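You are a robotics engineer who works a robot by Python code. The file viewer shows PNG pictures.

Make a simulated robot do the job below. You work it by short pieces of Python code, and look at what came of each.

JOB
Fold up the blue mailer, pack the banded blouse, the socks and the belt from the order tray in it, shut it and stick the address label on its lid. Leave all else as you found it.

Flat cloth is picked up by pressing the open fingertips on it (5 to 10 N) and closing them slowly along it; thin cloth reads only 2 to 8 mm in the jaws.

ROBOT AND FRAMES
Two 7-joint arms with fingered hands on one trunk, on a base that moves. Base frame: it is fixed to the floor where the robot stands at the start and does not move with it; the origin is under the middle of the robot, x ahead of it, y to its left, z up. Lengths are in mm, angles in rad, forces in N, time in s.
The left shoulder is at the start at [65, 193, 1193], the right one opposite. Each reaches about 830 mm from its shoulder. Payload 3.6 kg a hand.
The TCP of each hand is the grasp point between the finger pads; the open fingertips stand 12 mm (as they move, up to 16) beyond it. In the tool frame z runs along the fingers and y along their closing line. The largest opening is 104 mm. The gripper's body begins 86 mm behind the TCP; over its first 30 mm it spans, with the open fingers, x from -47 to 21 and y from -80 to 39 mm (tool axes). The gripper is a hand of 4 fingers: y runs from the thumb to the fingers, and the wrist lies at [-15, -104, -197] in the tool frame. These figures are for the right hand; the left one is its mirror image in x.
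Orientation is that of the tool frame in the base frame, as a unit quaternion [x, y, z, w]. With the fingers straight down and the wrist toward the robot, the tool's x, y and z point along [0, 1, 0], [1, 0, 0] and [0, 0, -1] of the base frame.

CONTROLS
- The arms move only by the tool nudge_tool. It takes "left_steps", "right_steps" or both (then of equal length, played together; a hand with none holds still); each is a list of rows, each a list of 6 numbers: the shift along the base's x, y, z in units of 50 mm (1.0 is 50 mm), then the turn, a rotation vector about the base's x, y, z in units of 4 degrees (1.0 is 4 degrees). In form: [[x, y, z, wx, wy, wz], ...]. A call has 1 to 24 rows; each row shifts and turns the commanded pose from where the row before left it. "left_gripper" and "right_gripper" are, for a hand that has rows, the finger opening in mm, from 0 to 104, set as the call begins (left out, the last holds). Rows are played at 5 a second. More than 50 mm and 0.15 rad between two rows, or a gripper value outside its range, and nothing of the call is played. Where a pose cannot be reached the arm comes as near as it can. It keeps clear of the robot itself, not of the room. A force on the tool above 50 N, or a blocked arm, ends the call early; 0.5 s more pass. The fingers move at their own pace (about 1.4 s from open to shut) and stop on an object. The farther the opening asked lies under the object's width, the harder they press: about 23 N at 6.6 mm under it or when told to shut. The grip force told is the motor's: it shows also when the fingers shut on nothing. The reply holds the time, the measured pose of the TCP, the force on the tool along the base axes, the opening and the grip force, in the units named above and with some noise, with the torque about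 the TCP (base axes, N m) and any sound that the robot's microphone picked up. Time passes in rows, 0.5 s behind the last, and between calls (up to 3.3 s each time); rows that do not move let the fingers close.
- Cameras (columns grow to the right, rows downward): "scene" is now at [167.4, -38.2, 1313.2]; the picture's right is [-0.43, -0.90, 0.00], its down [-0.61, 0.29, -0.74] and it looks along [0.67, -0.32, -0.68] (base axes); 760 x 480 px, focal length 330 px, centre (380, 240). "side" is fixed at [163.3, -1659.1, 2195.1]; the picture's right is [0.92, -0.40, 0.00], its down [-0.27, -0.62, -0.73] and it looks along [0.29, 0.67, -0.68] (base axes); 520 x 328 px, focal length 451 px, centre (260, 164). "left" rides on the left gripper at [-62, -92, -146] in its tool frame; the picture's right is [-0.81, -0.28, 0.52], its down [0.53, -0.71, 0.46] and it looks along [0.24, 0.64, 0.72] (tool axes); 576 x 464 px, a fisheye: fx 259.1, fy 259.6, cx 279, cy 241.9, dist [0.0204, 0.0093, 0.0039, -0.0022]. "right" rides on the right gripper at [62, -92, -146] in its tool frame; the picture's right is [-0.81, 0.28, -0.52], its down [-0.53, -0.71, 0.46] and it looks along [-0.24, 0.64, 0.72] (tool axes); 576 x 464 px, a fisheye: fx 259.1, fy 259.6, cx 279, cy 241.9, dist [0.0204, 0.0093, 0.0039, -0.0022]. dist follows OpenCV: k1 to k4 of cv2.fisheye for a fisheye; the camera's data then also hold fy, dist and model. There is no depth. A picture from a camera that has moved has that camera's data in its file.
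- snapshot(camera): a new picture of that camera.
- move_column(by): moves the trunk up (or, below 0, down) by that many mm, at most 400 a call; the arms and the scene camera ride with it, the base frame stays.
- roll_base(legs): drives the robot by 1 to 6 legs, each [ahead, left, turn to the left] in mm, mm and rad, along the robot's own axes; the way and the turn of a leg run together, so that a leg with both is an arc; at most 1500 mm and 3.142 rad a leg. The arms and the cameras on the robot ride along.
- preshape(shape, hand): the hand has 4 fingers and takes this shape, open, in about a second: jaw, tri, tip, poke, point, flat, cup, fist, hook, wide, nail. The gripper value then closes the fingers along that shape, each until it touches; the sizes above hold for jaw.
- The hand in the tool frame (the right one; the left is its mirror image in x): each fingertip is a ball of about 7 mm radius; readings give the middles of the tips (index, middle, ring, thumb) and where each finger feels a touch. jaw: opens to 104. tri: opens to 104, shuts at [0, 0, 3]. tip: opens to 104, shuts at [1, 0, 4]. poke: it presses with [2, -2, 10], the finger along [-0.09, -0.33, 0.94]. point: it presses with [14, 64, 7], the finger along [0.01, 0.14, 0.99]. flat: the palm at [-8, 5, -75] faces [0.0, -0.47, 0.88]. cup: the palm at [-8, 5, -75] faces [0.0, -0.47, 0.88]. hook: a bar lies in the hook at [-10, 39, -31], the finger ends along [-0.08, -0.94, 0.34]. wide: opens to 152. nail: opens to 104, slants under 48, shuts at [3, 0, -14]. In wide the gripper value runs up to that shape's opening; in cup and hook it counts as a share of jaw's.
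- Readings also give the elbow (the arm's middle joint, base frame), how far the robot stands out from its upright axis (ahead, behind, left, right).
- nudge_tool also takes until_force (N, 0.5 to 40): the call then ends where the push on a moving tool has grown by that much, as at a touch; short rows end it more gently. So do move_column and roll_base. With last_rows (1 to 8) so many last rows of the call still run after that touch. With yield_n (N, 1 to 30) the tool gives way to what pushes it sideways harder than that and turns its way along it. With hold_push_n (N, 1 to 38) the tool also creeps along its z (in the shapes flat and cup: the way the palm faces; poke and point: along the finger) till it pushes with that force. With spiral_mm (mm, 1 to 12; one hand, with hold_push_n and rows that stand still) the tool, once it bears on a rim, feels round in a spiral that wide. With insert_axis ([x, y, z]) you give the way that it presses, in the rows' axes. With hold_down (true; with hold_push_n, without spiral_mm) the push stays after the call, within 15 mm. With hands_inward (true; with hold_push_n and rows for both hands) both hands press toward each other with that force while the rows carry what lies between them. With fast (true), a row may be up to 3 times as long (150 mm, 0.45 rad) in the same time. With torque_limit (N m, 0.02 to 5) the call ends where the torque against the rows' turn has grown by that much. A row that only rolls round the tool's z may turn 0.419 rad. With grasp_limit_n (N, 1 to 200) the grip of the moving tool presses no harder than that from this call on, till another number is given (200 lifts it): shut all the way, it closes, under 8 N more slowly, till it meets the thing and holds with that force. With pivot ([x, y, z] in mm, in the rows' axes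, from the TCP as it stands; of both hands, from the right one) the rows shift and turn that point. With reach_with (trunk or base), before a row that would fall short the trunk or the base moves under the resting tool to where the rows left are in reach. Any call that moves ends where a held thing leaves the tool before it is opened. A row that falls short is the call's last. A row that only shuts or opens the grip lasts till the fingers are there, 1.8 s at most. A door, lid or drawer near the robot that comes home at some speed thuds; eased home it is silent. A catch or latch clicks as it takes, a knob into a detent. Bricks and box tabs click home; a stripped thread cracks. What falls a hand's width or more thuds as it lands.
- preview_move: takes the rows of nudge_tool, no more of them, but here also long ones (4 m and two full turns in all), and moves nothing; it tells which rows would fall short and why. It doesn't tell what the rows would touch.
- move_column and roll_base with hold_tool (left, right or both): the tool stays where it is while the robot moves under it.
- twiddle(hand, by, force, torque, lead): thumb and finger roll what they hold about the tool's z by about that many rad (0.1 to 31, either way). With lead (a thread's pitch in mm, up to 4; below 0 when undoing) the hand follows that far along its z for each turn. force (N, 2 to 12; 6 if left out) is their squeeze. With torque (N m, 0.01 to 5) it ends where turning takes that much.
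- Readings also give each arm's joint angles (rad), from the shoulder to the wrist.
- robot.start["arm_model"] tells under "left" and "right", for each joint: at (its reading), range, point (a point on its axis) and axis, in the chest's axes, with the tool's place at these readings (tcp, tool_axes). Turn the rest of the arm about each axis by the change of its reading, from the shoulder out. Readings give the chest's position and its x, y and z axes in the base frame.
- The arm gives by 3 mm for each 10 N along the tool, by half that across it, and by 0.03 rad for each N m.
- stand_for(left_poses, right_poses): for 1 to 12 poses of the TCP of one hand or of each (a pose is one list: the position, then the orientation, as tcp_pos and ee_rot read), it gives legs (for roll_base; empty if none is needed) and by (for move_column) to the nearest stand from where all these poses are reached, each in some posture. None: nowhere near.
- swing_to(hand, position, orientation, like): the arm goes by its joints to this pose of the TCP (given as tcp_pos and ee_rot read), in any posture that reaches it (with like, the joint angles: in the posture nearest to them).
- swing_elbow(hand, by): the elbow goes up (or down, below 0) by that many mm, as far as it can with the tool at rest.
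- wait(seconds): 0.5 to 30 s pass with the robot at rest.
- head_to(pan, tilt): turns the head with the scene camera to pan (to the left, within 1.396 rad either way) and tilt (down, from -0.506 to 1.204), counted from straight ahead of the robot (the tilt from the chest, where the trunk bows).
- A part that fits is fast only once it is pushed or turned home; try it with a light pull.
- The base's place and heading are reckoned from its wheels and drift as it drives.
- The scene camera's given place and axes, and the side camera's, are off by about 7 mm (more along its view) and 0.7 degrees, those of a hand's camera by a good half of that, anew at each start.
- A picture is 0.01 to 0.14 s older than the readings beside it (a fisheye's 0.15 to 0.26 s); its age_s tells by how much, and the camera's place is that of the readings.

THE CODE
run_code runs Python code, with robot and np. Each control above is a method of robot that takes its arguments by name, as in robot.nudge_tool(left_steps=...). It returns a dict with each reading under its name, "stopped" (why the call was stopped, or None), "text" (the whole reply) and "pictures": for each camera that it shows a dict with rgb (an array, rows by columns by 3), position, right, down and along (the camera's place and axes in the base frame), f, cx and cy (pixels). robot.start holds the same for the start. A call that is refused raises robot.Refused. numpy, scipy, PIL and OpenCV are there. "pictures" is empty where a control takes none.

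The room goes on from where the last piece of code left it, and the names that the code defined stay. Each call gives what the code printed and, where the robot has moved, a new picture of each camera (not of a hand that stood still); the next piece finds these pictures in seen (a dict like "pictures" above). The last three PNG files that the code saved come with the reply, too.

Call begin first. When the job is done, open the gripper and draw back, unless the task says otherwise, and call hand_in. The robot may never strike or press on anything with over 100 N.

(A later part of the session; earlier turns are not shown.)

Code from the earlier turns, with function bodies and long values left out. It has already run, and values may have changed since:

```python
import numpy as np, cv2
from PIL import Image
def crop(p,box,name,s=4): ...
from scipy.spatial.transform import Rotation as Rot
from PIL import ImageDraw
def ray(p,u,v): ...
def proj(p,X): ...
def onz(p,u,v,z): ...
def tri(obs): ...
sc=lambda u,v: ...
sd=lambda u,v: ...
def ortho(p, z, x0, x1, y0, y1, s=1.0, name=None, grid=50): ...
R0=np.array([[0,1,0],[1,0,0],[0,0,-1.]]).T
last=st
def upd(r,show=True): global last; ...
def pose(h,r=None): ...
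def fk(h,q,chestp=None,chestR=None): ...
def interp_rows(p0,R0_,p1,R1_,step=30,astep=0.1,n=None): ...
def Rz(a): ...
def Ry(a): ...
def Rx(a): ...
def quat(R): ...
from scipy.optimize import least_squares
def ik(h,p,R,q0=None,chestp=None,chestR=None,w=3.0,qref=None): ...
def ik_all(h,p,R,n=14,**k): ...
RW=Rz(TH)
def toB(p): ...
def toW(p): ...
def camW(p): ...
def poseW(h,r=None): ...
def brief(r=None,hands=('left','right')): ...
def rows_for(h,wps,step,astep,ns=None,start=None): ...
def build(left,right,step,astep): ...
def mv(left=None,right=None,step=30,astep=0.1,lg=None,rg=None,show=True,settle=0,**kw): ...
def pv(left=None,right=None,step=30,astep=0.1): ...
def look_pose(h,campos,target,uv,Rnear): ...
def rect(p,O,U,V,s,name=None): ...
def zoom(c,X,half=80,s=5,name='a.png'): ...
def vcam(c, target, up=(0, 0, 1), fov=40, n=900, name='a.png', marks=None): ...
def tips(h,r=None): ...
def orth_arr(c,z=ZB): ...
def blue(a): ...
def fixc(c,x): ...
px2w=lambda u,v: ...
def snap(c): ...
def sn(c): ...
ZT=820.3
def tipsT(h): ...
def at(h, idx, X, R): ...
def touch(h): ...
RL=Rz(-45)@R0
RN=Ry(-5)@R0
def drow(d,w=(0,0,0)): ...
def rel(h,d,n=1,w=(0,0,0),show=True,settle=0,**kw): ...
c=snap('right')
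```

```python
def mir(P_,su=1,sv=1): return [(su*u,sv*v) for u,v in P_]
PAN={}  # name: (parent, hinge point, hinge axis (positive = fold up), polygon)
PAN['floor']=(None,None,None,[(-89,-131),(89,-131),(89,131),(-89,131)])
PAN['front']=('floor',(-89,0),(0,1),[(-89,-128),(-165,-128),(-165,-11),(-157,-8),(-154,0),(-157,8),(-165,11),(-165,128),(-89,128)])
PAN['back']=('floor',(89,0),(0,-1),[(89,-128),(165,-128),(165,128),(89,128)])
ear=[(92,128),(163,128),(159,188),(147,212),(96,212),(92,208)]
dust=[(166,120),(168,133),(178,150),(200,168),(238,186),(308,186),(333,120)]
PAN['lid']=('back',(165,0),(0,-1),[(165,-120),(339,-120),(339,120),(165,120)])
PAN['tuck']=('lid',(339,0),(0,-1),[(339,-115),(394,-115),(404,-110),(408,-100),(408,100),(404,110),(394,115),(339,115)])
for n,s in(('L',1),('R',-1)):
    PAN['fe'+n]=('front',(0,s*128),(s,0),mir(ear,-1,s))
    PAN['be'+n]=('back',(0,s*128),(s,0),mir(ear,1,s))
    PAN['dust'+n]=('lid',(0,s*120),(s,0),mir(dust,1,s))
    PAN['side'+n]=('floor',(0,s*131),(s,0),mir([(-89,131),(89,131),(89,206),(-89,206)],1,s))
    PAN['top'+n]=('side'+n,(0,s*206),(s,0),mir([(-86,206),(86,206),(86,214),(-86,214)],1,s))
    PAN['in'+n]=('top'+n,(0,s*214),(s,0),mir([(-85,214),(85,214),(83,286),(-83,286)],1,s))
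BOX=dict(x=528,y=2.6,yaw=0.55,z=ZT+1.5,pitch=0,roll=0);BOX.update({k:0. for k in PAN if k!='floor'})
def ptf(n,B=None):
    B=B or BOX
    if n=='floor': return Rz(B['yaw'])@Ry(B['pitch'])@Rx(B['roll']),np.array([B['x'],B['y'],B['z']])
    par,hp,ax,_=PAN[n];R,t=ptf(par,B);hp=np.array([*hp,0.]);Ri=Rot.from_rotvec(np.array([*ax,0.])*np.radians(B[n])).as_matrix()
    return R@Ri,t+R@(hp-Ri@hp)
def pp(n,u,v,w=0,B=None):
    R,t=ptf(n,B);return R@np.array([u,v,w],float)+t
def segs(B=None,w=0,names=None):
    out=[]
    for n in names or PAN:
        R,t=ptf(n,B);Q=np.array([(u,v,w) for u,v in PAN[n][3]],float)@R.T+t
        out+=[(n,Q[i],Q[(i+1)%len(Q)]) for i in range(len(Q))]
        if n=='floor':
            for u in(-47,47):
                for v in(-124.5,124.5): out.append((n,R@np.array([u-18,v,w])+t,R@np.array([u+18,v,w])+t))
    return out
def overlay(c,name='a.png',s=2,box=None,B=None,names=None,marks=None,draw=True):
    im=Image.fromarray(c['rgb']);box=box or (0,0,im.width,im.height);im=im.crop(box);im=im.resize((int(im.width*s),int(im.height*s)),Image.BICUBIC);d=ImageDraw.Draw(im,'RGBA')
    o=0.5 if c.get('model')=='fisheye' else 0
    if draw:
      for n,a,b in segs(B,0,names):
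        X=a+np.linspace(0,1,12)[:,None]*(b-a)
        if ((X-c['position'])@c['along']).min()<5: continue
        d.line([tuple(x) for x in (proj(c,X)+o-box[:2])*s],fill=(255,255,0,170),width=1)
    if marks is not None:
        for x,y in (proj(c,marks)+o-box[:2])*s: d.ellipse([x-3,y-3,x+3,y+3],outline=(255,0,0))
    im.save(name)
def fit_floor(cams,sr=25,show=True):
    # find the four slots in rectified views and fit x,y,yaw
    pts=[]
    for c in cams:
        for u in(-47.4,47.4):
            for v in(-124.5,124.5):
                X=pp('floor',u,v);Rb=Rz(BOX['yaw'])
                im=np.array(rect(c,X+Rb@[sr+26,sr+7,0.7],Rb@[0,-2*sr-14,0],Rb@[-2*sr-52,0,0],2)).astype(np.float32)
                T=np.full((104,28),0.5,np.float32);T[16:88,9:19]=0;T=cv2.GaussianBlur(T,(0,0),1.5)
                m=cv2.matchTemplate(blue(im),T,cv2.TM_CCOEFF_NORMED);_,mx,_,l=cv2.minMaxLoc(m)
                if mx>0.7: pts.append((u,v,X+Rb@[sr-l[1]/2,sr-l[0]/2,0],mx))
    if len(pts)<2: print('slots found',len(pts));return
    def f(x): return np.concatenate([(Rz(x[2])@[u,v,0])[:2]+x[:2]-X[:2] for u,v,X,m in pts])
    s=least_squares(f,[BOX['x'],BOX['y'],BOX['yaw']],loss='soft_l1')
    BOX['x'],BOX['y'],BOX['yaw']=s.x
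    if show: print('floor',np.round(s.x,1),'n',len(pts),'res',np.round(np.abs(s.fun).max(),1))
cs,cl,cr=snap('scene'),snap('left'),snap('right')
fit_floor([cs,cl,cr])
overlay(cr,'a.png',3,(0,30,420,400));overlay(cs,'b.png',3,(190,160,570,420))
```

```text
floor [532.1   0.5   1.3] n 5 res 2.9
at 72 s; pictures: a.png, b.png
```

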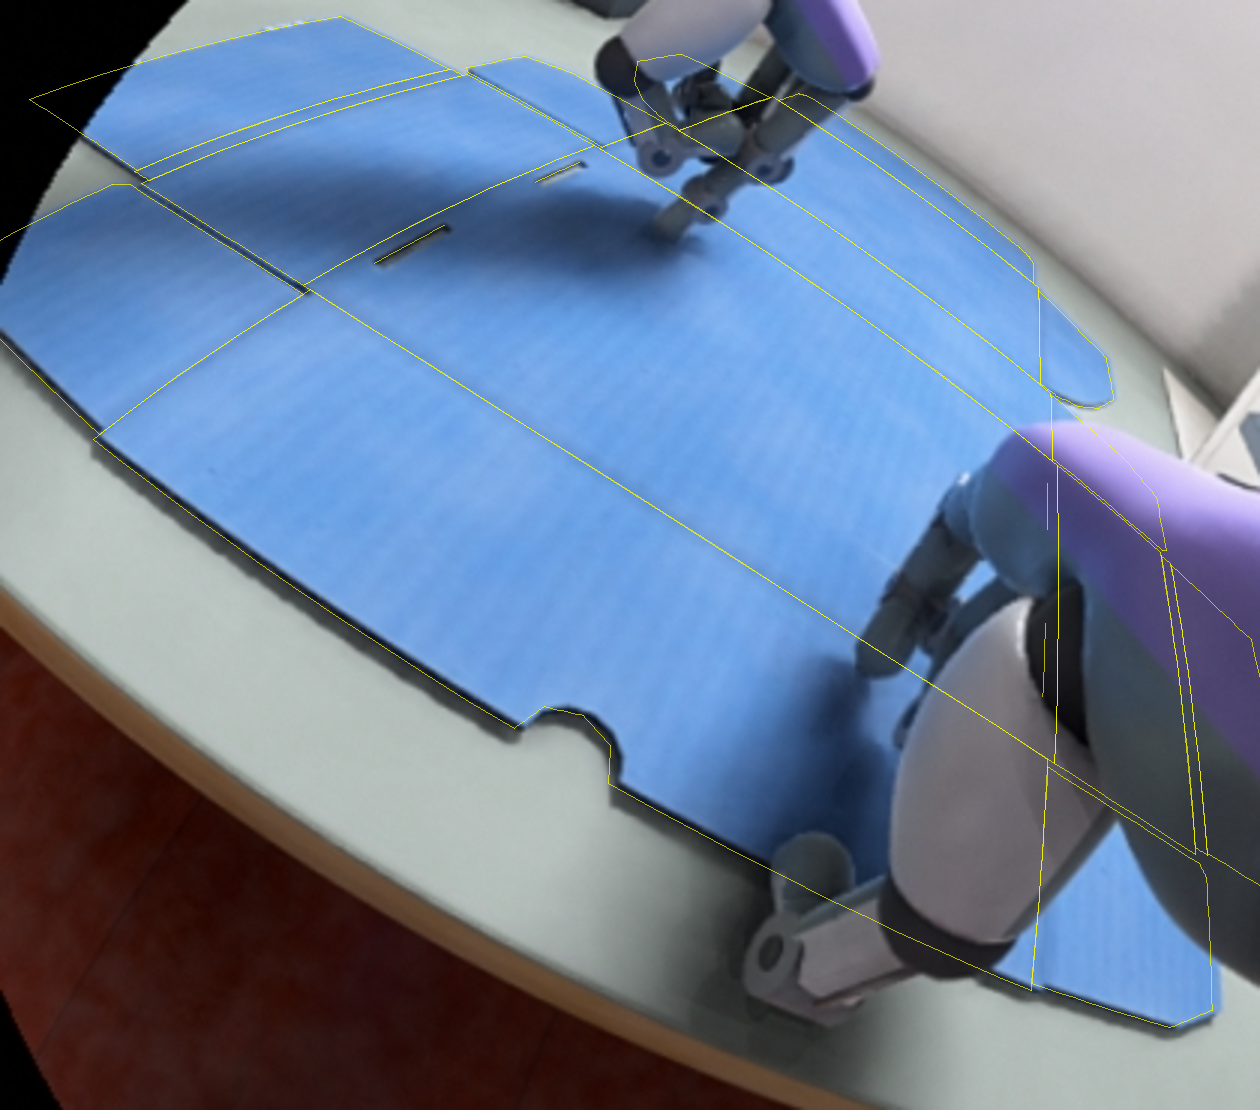

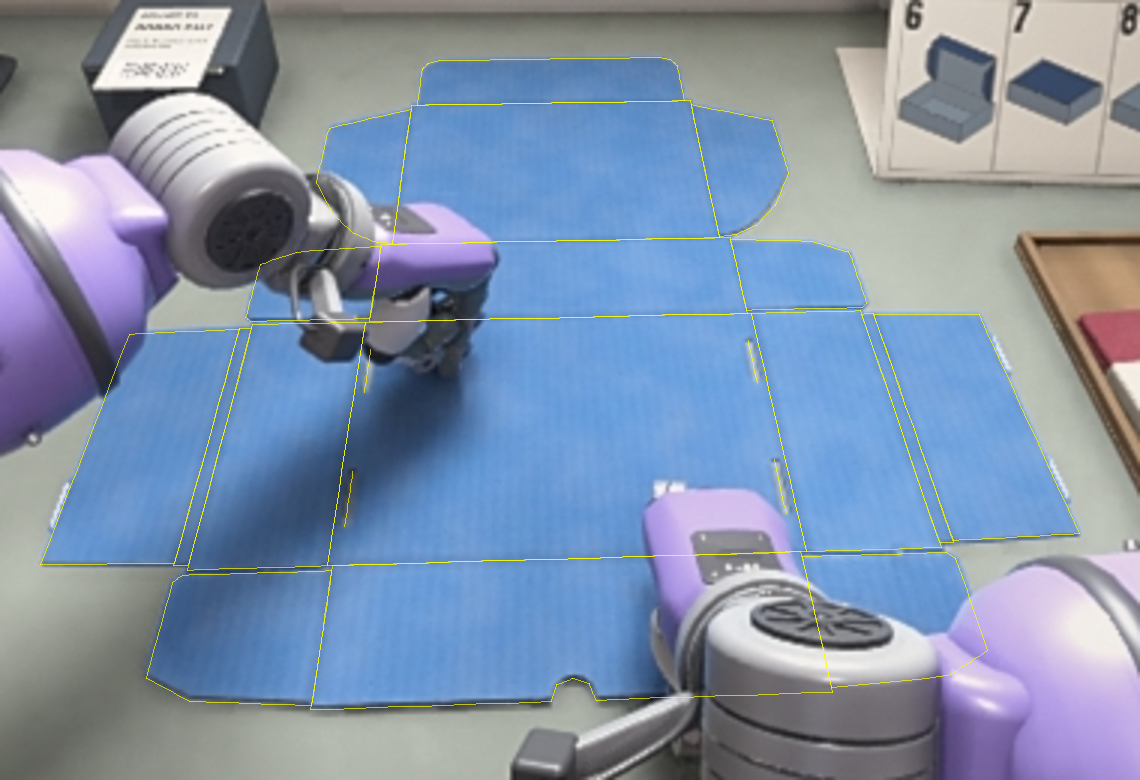

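```python
def bp(u,v,w=0): return pp('floor',u,v,0)+[0,0,w-1.5]   # w = height above table
def RB(): return Rz(BOX['yaw'])
rel('left',[0,0,40],2,show=False)
upd(robot.preshape(shape='jaw',hand='left'),False)
RL=RB()@Rz(-75)@R0
mv(left=(bp(40,45,30),RL),lg=80,settle=3,show=False)
mv(left=(bp(40,45,5),RL),step=3,until_force=2,show=False)
r=upd(robot.nudge_tool(left_steps=[[0]*6]*6,hold_push_n=12,hold_down=True));print(tips('left'))
RN=RB()@Ry(-9)@R0
mv(right=[at('right',3,bp(-177,-45,18),RN)],step=10,settle=1,show=False)
mv(right=at('right',3,bp(-177,-45,2),RN),step=2,until_force=1.5)
print(tips('right')[3],bp(-165,-45))
for i in range(4):
    rel('right',[3,0,0],2,hold_push_n=1.5);print(tips('right')[3],last['right_fingertips'][3])
c=snap('right');vcam(c,tips('right')[3],fov=60,marks=tips('right'))
```

```text
t=79.5 stop=None
 l pW=[571.   43.8 834.3] F=[-2.  -0.4 13.1] T=[-0.01, -0.01, 0.04] w=82.2 gf=0.1
 r pW=[397.3 -55.8 822.9] F=[-0.6  0.  -0.4] T=[0.0, 0.02, 0.02] w=46.0 gf=0.0
  * left_mean force: [-1.0, -0.27, 10.0]
  * left_still pressing with: 12
  * left_touch: [-, [8.4, 47.1, 12.1], -, [-1.9, -54.0, 10.6]]
  * right_mean force: [0.04, -0.32, 0.07]
[[578.3  -3.1 830.9]
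 [594.6   2.9 831.2]
 [610.    4.9 835.5]
 [558.6  90.1 829.8]]
t=83.2 stop=stopped in row 7 (right hand): the force on the tool changed by as much as was asked; the commanded pose now lies on the row's line, as far along as the tool got
 r pW=[389.7 -48.3 818.2] F=[0.3 0.1 1.7] T=[0.01, -0.01, -0.02] w=46.0 gf=0.0
  * left_still pressing with: 12
  * left_touch: [-, [7.9, 45.1, 11.8], -, [-4.3, -54.4, 10.0]]
  * right_touch: [-, -, -, [-3.2, -34.1, -7.3]]
  * stopped in row 7 (right hand): the force on the tool changed by as much as was asked; the commanded pose now lies on the row's line, as far along as the tool got
[356.8 -48.6 827.8] [368.1 -48.2 820.3]
t=83.9 stop=None
 r pW=[392.2 -48.3 817.5] F=[ 0.1 -0.8  2.4] T=[0.01, 0.08, -0.06] w=46.0 gf=0.1
  * left_still pressing with: 12
  * left_touch: [-, [8.8, 46.0, 11.8], -, [-3.4, -53.5, 10.3]]
  * right_touch: [-, -, -, [-3.6, -33.7, -6.9]]
[359.3 -48.6 827.2] [0.5, -30.9, -14.8]
t=84.8 stop=None
 r pW=[395.  -47.5 819. ] F=[-1.9  0.4 -0.1] T=[-0.04, 0.05, -0.01] w=46.3 gf=0.0
  * left_still pressing with: 12
  * left_touch: [-, [7.6, 45.4, 12.0], -, [-4.0, -54.7, 10.0]]
  * right_touch: [-, -, -, [1.0, -27.2, -9.5]]
[360.9 -45.7 828.7] [2.7, -32.0, -15.0]
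t=85.7 stop=None
 r pW=[396.5 -48.2 818.4] F=[-4.7 -0.1  2.4] T=[0.01, 0.08, 0.02] w=47.3 gf=0.1
  * left_still pressing with: 12
  * left_touch: [-, [7.5, 46.4, 12.0], -, [-4.6, -54.0, 10.0]]
  * right_touch: [-, -, -, [-0.8, -30.3, -7.3]]
[362.2 -48.5 827.1] [0.5, -32.5, -14.0]
t=86.5 stop=None
 r pW=[397.8 -47.6 818.4] F=[-6.6 -1.3  0.6] T=[0.01, 0.03, 0.03] w=46.1 gf=0.0
  * left_still pressing with: 12
  * left_touch: [-, [8.1, 46.8, 11.8], -, [-2.9, -54.0, 10.5]]
  * right_touch: [-, -, -, [-2.3, -26.9, -7.0]]
[364.9 -46.9 828.1] [1.6, -30.9, -14.7]
at 87 s; pictures: scene, right, left, side, a.png
```

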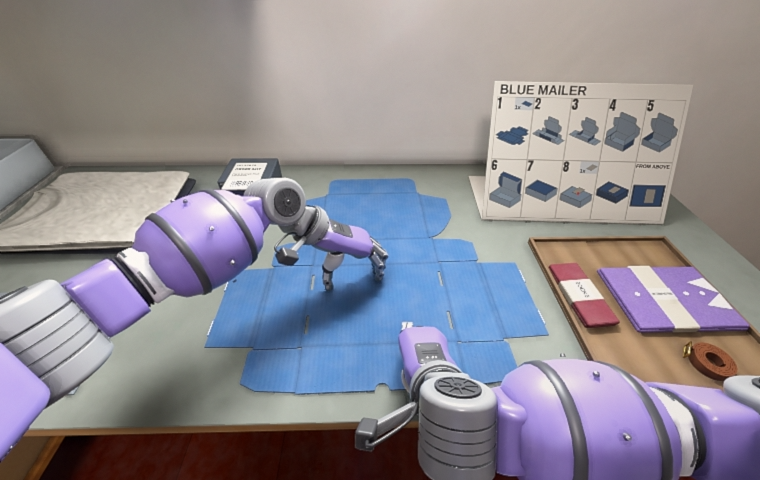

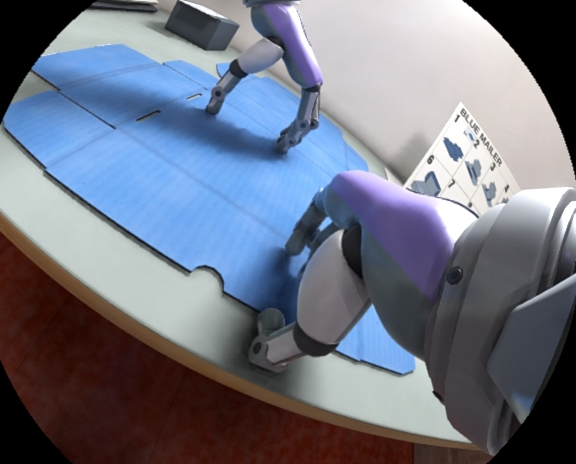

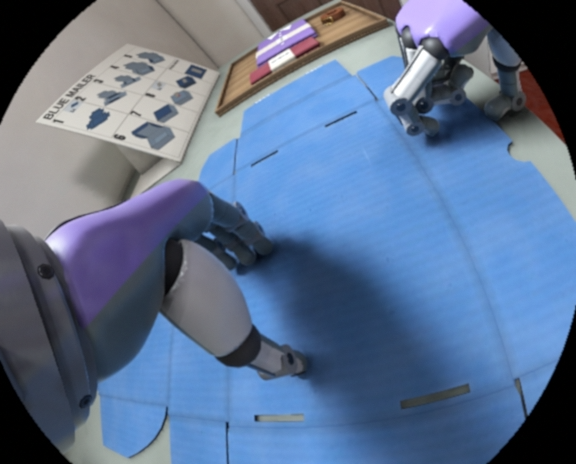

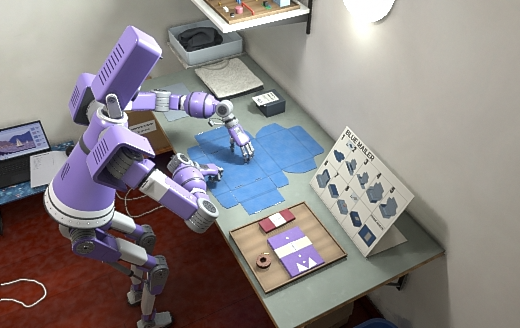

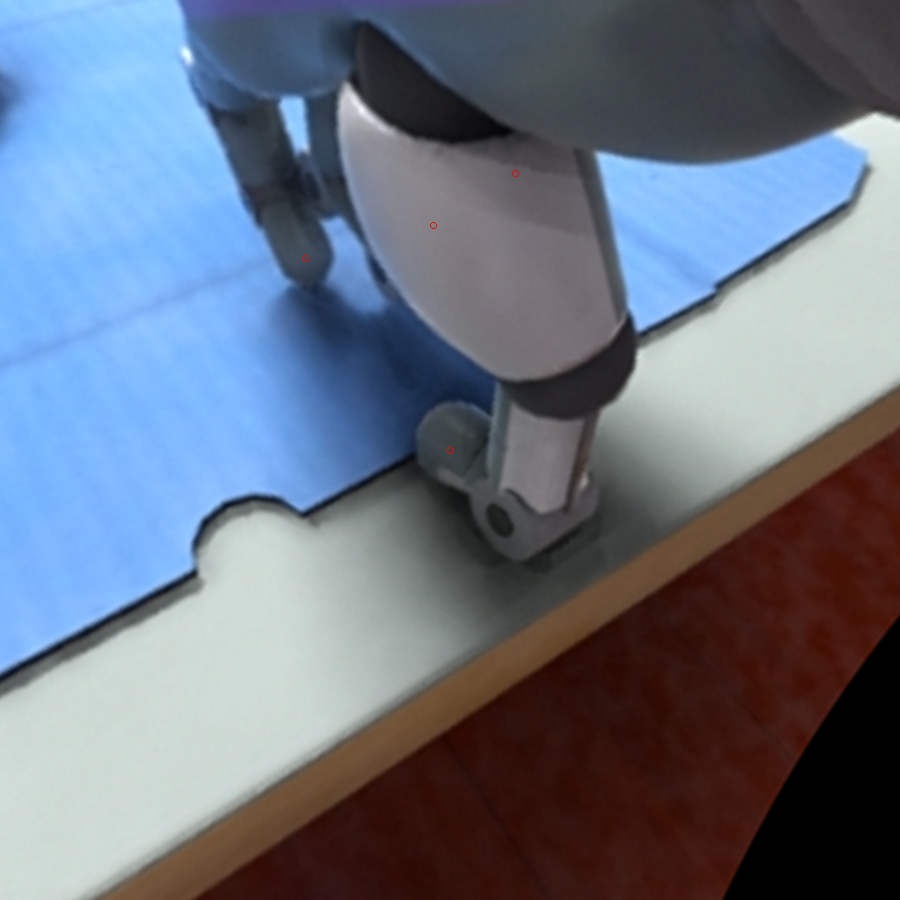

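```python
for i in range(4):
    rel('right',[0.3,0,3],2);print(tips('right')[3],last['right_fingertips'][3])
cr=snap('right');cs=snap('scene');cl=snap('left');fit_floor([cs,cl,cr])
overlay(cr,'a.png',3,(0,100,420,400))
```

```text
t=87.2 stop=None
 r pW=[400.5 -49.  822.1] F=[-6.4 -1.2 -0.9] T=[0.06, -0.02, 0.02] w=45.8 gf=0.1
  * left_still pressing with: 12
  * left_touch: [-, [8.5, 46.7, 11.3], -, [-2.2, -54.1, 10.2]]
  * right_touch: [-, -, -, [-2.1, -26.6, -6.3]]
[367.8 -49.2 831.3] [0.7, -30.8, -14.2]
t=87.9 stop=None
 r pW=[399.6 -48.9 823.2] F=[-5.6 -1.6 -0.8] T=[0.02, -0.08, 0.07] w=45.8 gf=0.0
  * left_still pressing with: 12
  * left_touch: [-, [7.6, 46.2, 12.5], -, [-3.0, -54.1, 10.2]]
  * right_touch: [-, -, -, [-1.8, -25.5, -5.9]]
[366.9 -49.  832.4] [0.7, -30.8, -14.2]
t=88.7 stop=None
 r pW=[400.1 -49.6 826.5] F=[-5.2 -1.2 -1.2] T=[-0.02, -0.01, 0.01] w=45.5 gf=0.0
  * left_still pressing with: 12
  * left_touch: [-, [8.5, 46.3, 11.1], -, [-2.8, -53.8, 9.5]]
  * right_touch: [-, -, -, [-1.7, -25.8, -5.5]]
[367.5 -49.9 835.7] [0.7, -30.8, -14.2]
t=89.5 stop=None
 r pW=[402.1 -48.7 830.5] F=[-0.1  0.4  0.1] T=[0.0, -0.01, -0.01] w=44.5 gf=0.1
  * left_still pressing with: 12
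  * left_touch: [-, [8.1, 46.8, 11.7], -, [-3.4, -54.4, 10.8]]
[369.7 -48.1 840.9] [1.6, -30.3, -15.3]
floor [537.4   0.2   2.4] n 8 res 2.3
at 90 s; pictures: scene, right, side, a.png
```

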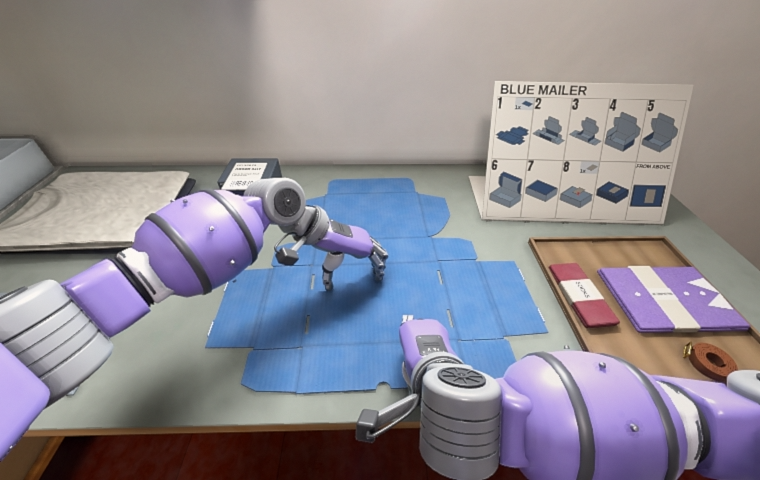

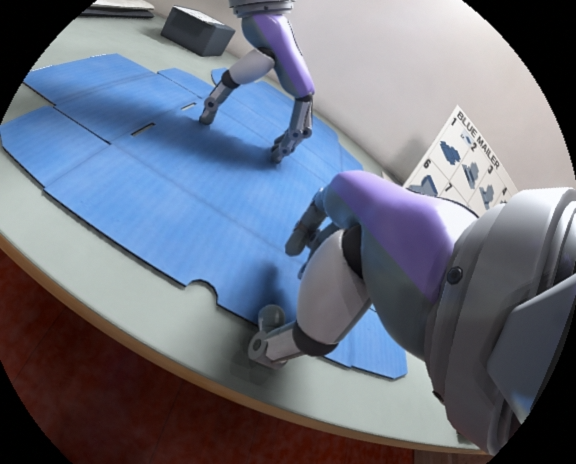

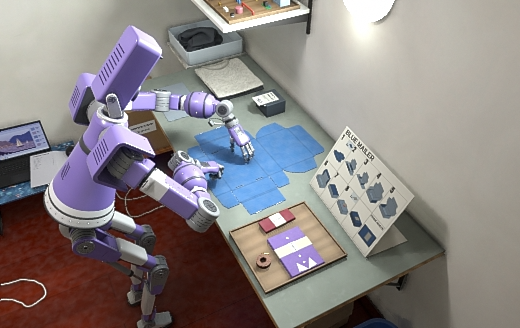

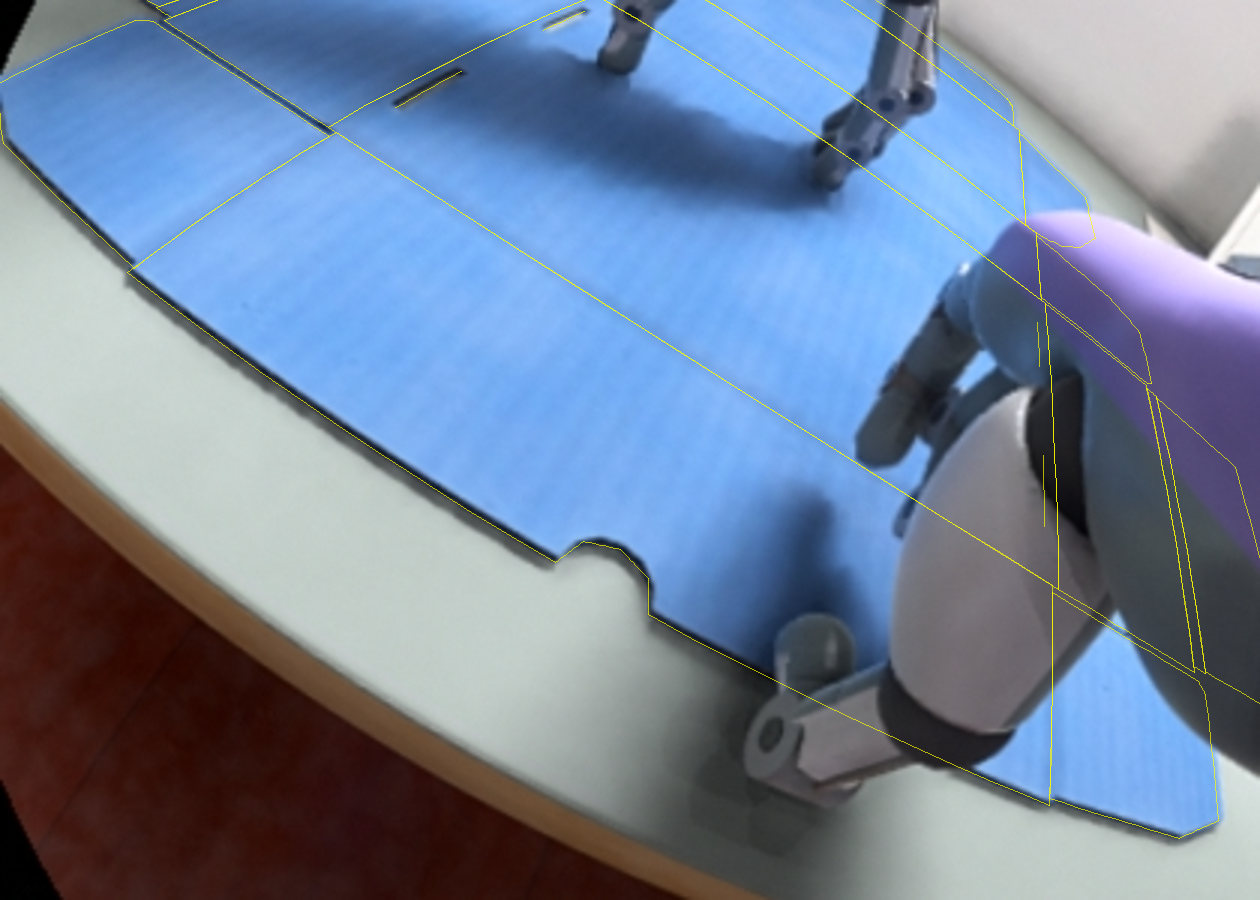

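```python
brief();print(tips('left'))
rel('right',[-10,0,25],2,show=False)
upd(robot.preshape(shape='jaw',hand='right'),False)
rel('right',[0,0,0],3,right_gripper=104,show=False)
print(tipsT('right'))
RN=RB()@Ry(-5)@R0
mv(right=[at('right',3,bp(-179,-35,20),RN)],step=15,settle=1,show=False)
mv(right=at('right',3,bp(-179,-35,2),RN),step=2,until_force=1.5)
print(tips('right'),bp(-165,-35))
rel('right',[0,0,0.5],1,show=False)
r=mv(right=(poseW('right')[0]+[14,0,0],None),step=1.5,until_force=3);brief()
print(tips('right')[3],last['right_fingertips'][3])
c=snap('right');vcam(c,tips('right')[3],fov=50,marks=tips('right'))
```

```text
t=89.5 stop=None
 l pW=[574.1  44.1 834.5] F=[ 2.  -0.3 11.6] T=[-0.08, -0.13, 0.05] w=78.6 gf=0.8
 r pW=[402.1 -48.7 830.5] F=[-0.1  0.4  0.1] T=[0.0, -0.01, -0.01] w=44.5 gf=0.1
  * left_still pressing with: 12
  * left_touch: [-, [8.1, 46.8, 11.7], -, [-3.4, -54.4, 10.8]]
[[582.1  -2.2 831. ]
 [597.8   3.  832.2]
 [613.3   5.4 835.7]
 [562.4  91.1 830.6]]
[[  5.7  58.2   2.2]
 [-10.9  58.5   4.1]
 [-28.2  59.9  -0.1]
 [ -0.3 -60.    2. ]]
t=95.8 stop=stopped in row 10 (right hand): the force on the tool changed by as much as was asked; the commanded pose now lies on the row's line, as far along as the tool got
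 r pW=[420.9 -37.9 833.7] F=[ 0.7 -0.5  1.9] T=[0.01, 0.06, 0.03] w=98.8 gf=0.1
  * left_still pressing with: 12
  * left_touch: [-, [8.2, 47.3, 12.6], -, [-3.0, -54.8, 9.8]]
  * right_touch: [-, -, -, [0.5, -59.5, 8.0]]
  * stopped in row 10 (right hand): the force on the tool changed by as much as was asked; the commanded pose now lies on the row's line, as far along as the tool got
[[478.8 -30.  836.7]
 [479.9 -46.6 834.8]
 [481.5 -63.9 839.2]
 [361.  -39.6 827.9]] [374.  -41.7 820.3]
t=99.4 stop=stopped in row 10 (right hand): the force on the tool changed by as much as was asked; the commanded pose now lies on the row's line, as far along as the tool got
 r pW=[433.3 -39.  835.5] F=[-1.8 -0.6  3.2] T=[-0.05, 0.24, -0.02] w=101.0 gf=0.1
  * left_still pressing with: 12
  * left_touch: [-, [8.2, 46.3, 12.8], -, [-3.3, -53.8, 10.3]]
  * right_touch: [-, -, -, [0.2, -60.8, 7.5]]
  * stopped in row 10 (right hand): the force on the tool changed by as much as was asked; the commanded pose now lies on the row's line, as far along as the tool got
t=99.4 stop=stopped in row 10 (right hand): the force on the tool changed by as much as was asked; the commanded pose now lies on the row's line, as far along as the tool got
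 l pW=[573.9  44.2 834.6] F=[ 2.3 -0.2 11.4] T=[-0.07, -0.04, 0.04] w=78.7 gf=0.6
 r pW=[433.3 -39.  835.5] F=[-1.8 -0.6  3.2] T=[-0.05, 0.24, -0.02] w=101.0 gf=0.1
  * left_still pressing with: 12
  * left_touch: [-, [8.2, 46.3, 12.8], -, [-3.3, -53.8, 10.3]]
  * right_touch: [-, -, -, [0.2, -60.8, 7.5]]
  * stopped in row 10 (right hand): the force on the tool changed by as much as was asked; the commanded pose now lies on the row's line, as far along as the tool got
[372.4 -41.4 829.2] [0.5, -61.3, 1.2]
at 99 s; pictures: scene, right, side, a.png
```

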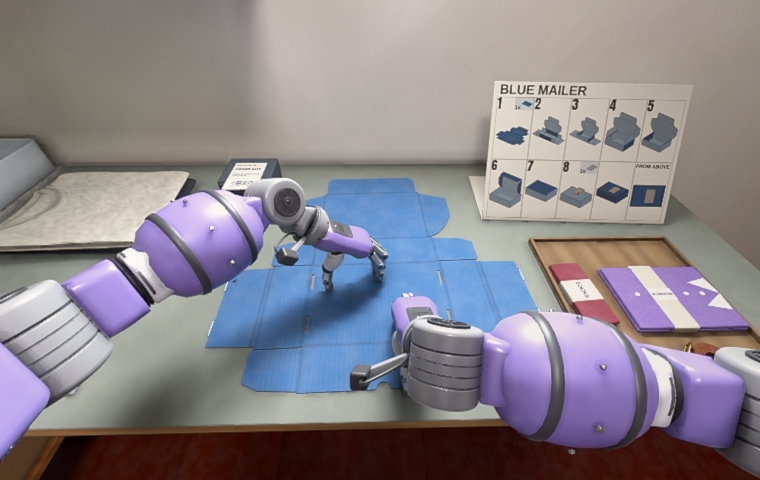

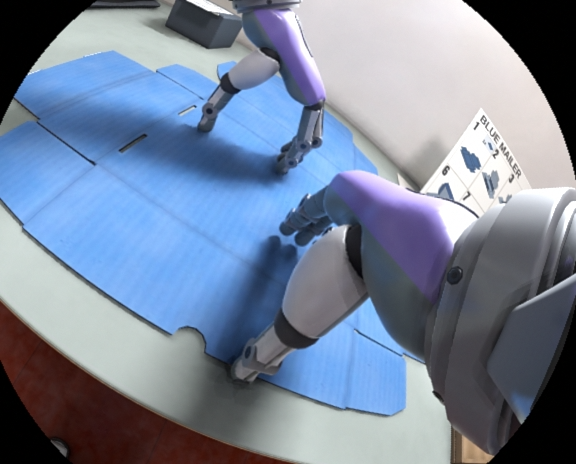

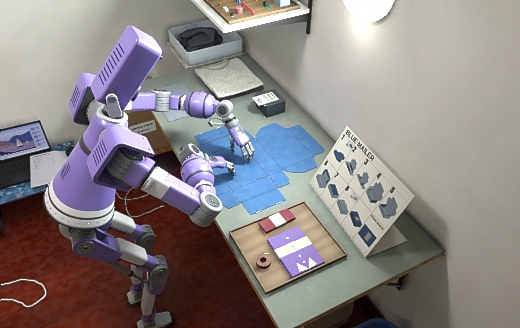

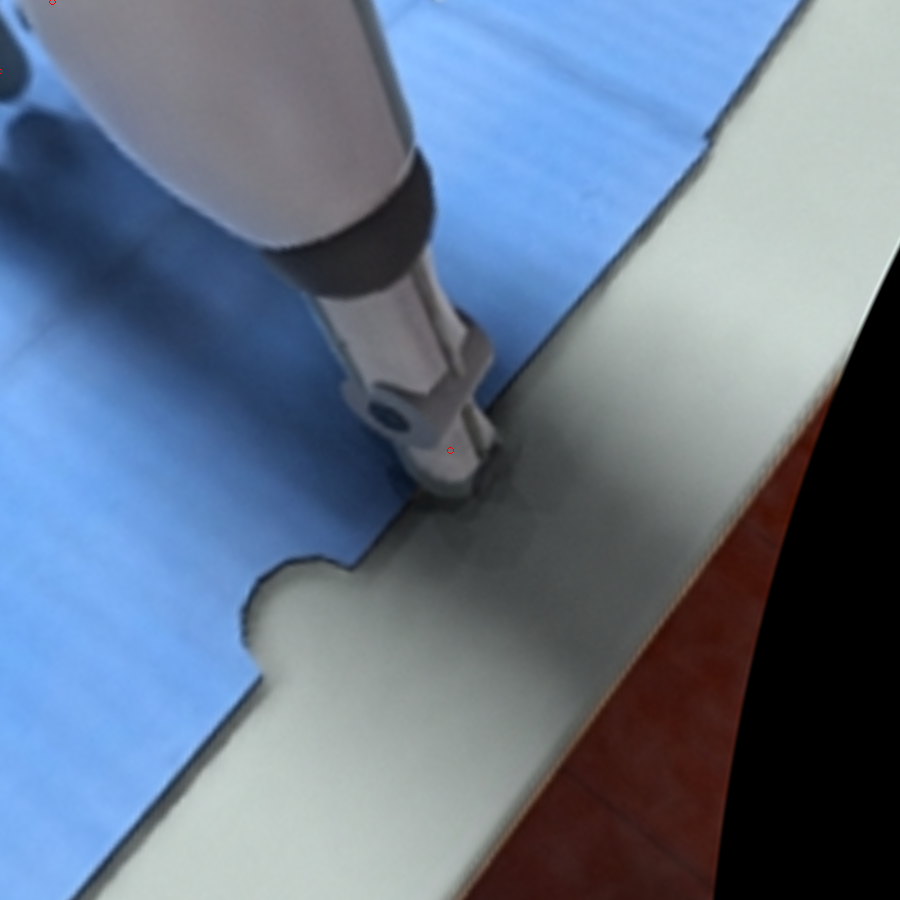

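```python
rel('right',[-10,0,40],2,show=False)
upd(robot.preshape(shape='nail',hand='right'),False)
rel('right',[0,0,0],6,right_gripper=46,show=False)
fit_floor([snap('scene'),snap('left'),snap('right')])
NAILT=np.array([-2,-26,-6.2])   # right thumb nail tip in the tool frame at opening 46
RN=RB()@Ry(-7)@R0
mv(right=[at('right',NAILT,bp(-172,-35,12),RN)],step=15,settle=1,show=False)
mv(right=at('right',NAILT,bp(-172,-35,-4),RN),step=2,until_force=1.5)
def nailp(h='right',t=None):
    p,R=poseW(h);return p+R@(NAILT if t is None else t)
print(nailp(),bp(-165,-35))
for i in range(8):
    r=rel('right',[2.5,0,0],2,hold_push_n=1.5,show=False);F=RW.T@np.array(r['right_wrist_force']);print(nailp(),F,touch('right'))
    if F[0]<-4: break
pv_=RW@(nailp()-poseW('right')[0])
for i in range(4):
    pv_=RW@(nailp()-poseW('right')[0])
    r=rel('right',[0.3,0,2.5],2,w=(0,-7,0),pivot=list(pv_),show=False);F=RW.T@np.array(r['right_wrist_force']);print(nailp(),F,touch('right'))
c=snap('right');vcam(c,tips('right')[3],fov=60,marks=tips('right'))
```

```text
floor [537.4   0.2   2.2] n 7 res 1.4
t=107.1 stop=stopped in row 9 (right hand): the force on the tool changed by as much as was asked; the commanded pose now lies on the row's line, as far along as the tool got
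 r pW=[393.2 -39.4 817.7] F=[-0.1  0.   0.1] T=[-0.01, 0.0, 0.01] w=44.6 gf=0.1
  * left_still pressing with: 12
  * left_touch: [-, [9.0, 46.9, 11.8], -, [-3.0, -54.2, 9.8]]
  * stopped in row 9 (right hand): the force on the tool changed by as much as was asked; the commanded pose now lies on the row's line, as far along as the tool got
[366.7 -42.4 820.6] [373.9 -41.2 820.3]
[368.5 -42.8 820.1] [-0.4  0.1  1.7] [None, None, None, [-1.4, -32.8, -7.1]]
[371.2 -41.9 820.4] [-0.9  0.3 -0.9] None
[373.1 -41.3 821.4] [-2.4 -0.1  1.5] [None, None, None, [-2.2, -30.6, -7.6]]
[374.4 -42.2 820.3] [-5.7 -0.5  2.2] [None, None, None, [-2.2, -27.2, -6.4]]
[373.  -41.3 820.8] [-4.5 -2.  -0.9] [None, None, None, [-1.8, -26.0, -6.4]]
[373.9 -42.1 823.4] [-5.6  0.4 -0.8] [None, None, None, [-2.2, -25.4, -5.6]]
[375.5 -41.1 826.3] [-5.4 -2.6  0.7] [None, None, None, [-2.2, -24.3, -6.1]]
[376.6 -41.4 830.3] [-1.4 -0.6  3.6] [None, None, None, [-0.7, -56.3, -14.1]]
at 114 s; pictures: scene, right, side, a.png
```

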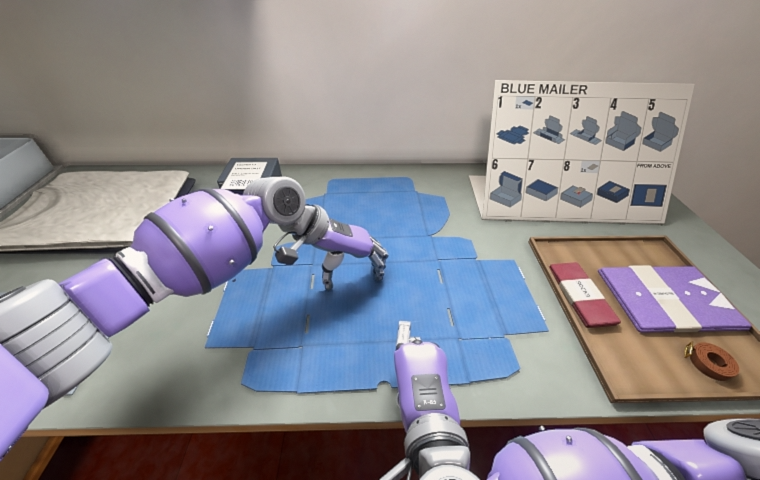

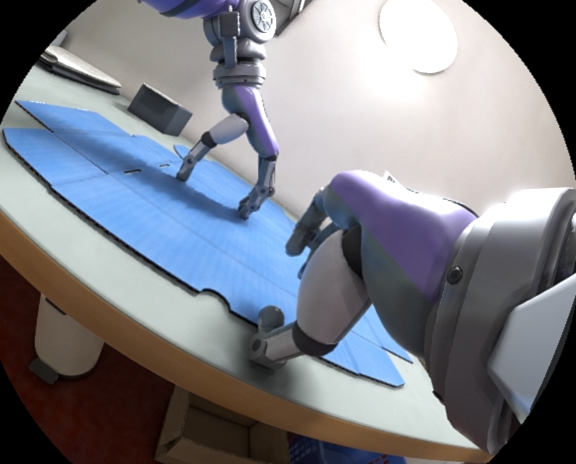

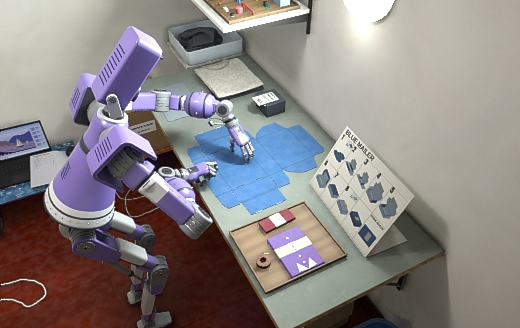

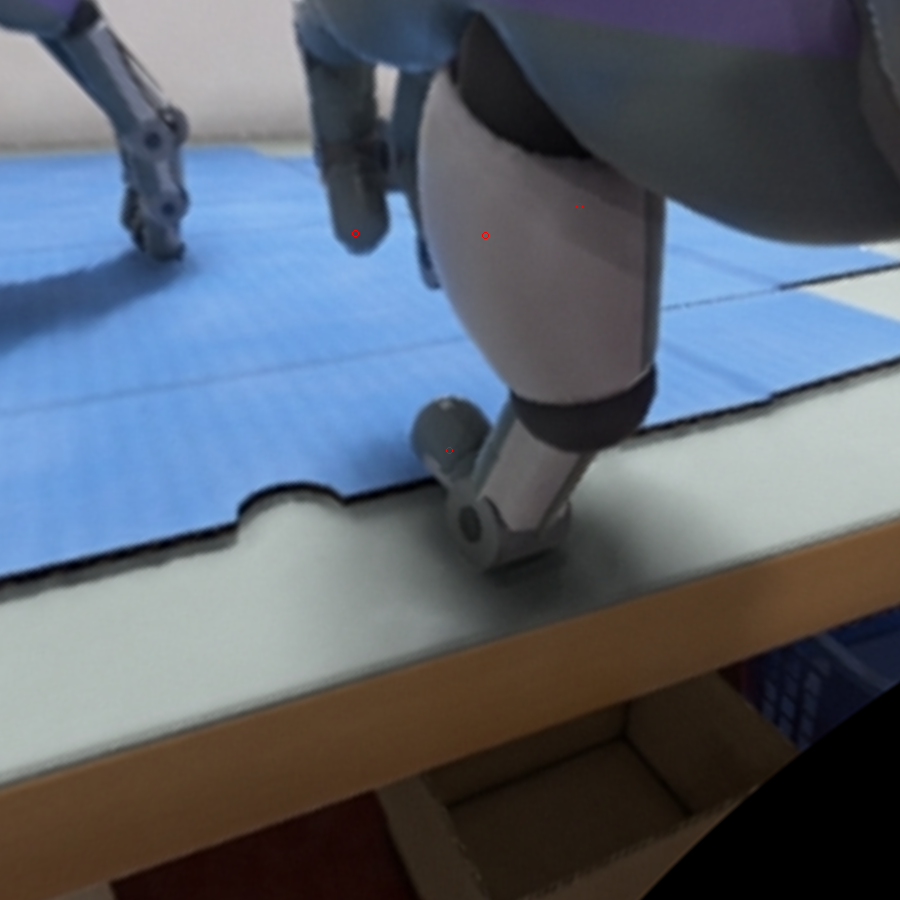

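```python
rel('right',[-25,0,15],2,show=False)
p,R=look_pose('right',np.array([200,-30,850.]),[480,0,822],(150,220),Ry(-50)@R0)
print(p,np.round(R,2).tolist())
pv(right=(p,R))
vcam(c,bp(-80,220,0),fov=35,name='a.png');
```

```text
[ 364.2 -110.   838.5] [[0.11, 0.58, 0.8], [0.99, -0.07, -0.09], [0.0, 0.81, -0.59]]
every row is in reach
at 115 s; pictures: scene, right, side, a.png
```

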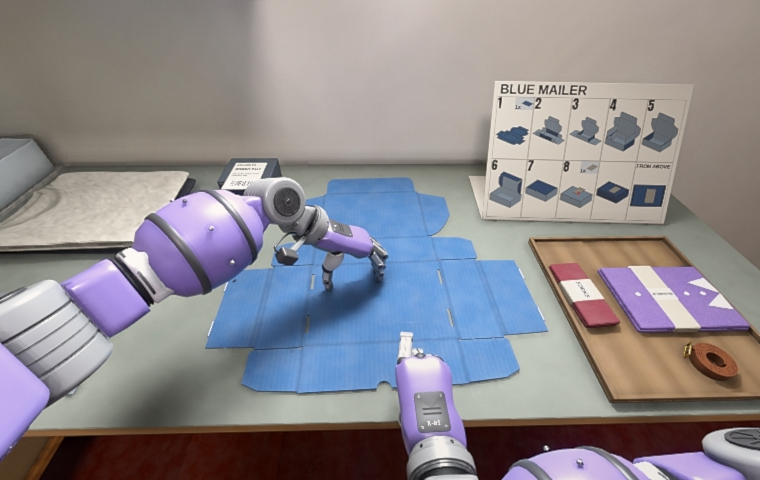

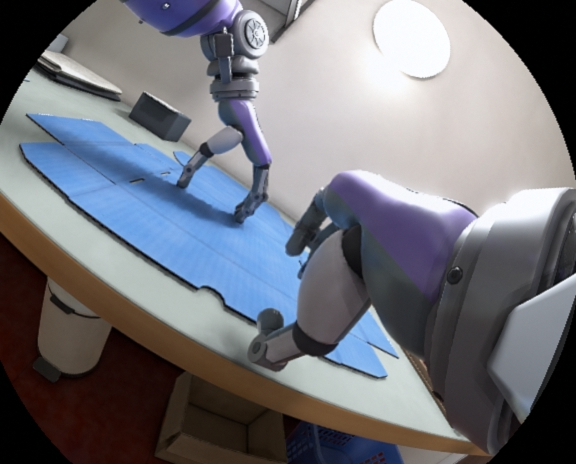

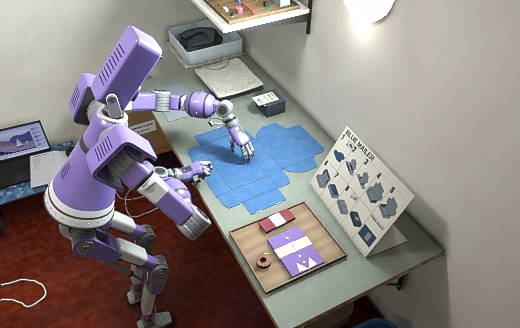

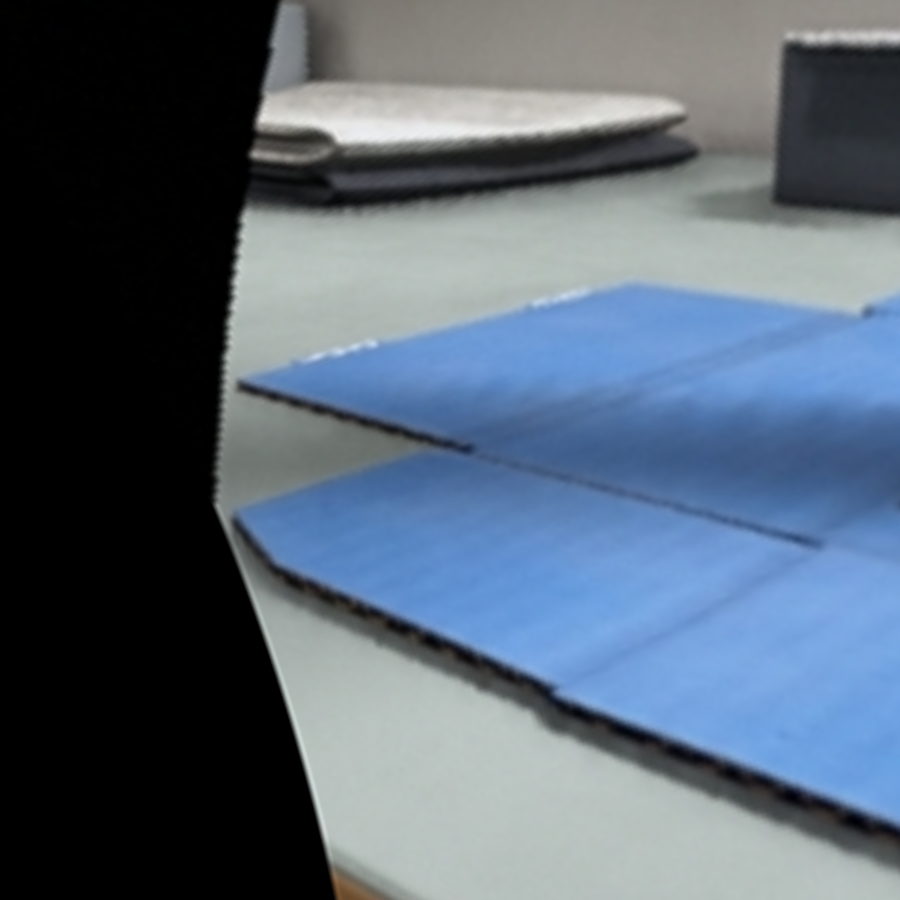

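```python
mv(right=([300,-230,930],Ry(-20)@R0),show=False)
rel('left',[0,0,20],2,show=False)
RL=RB()@Rz(-75)@R0
mv(left=(bp(-5,50,30),RL),lg=80,settle=1,show=False)
mv(left=(bp(-5,50,5),RL),step=3,until_force=2,show=False)
r=upd(robot.nudge_tool(left_steps=[[0]*6]*4,hold_push_n=8),False)
rel('left',[-84,0,0],14,w=(0,0,-2),hold_push_n=8,hold_down=True)
BOX['x']-=84;BOX['yaw']-=2
cs=snap('scene');fit_floor([cs,snap('left'),snap('right')]);overlay(cs,'a.png',2.5,(160,160,600,480))
```

```text
t=124.2 stop=None
 l pW=[447.9  48.7 834.6] F=[ 2.9 -0.9  8.9] T=[-0.07, -0.07, 0.05] w=79.8 gf=0.0
  * left_still pressing with: 8
  * left_touch: [-, [8.1, 47.7, 11.4], -, [-2.6, -54.1, 11.0]]
floor [443.1  -4.5   2.8] n 4 res 2.4
at 124 s; pictures: scene, right, left, side, a.png
```

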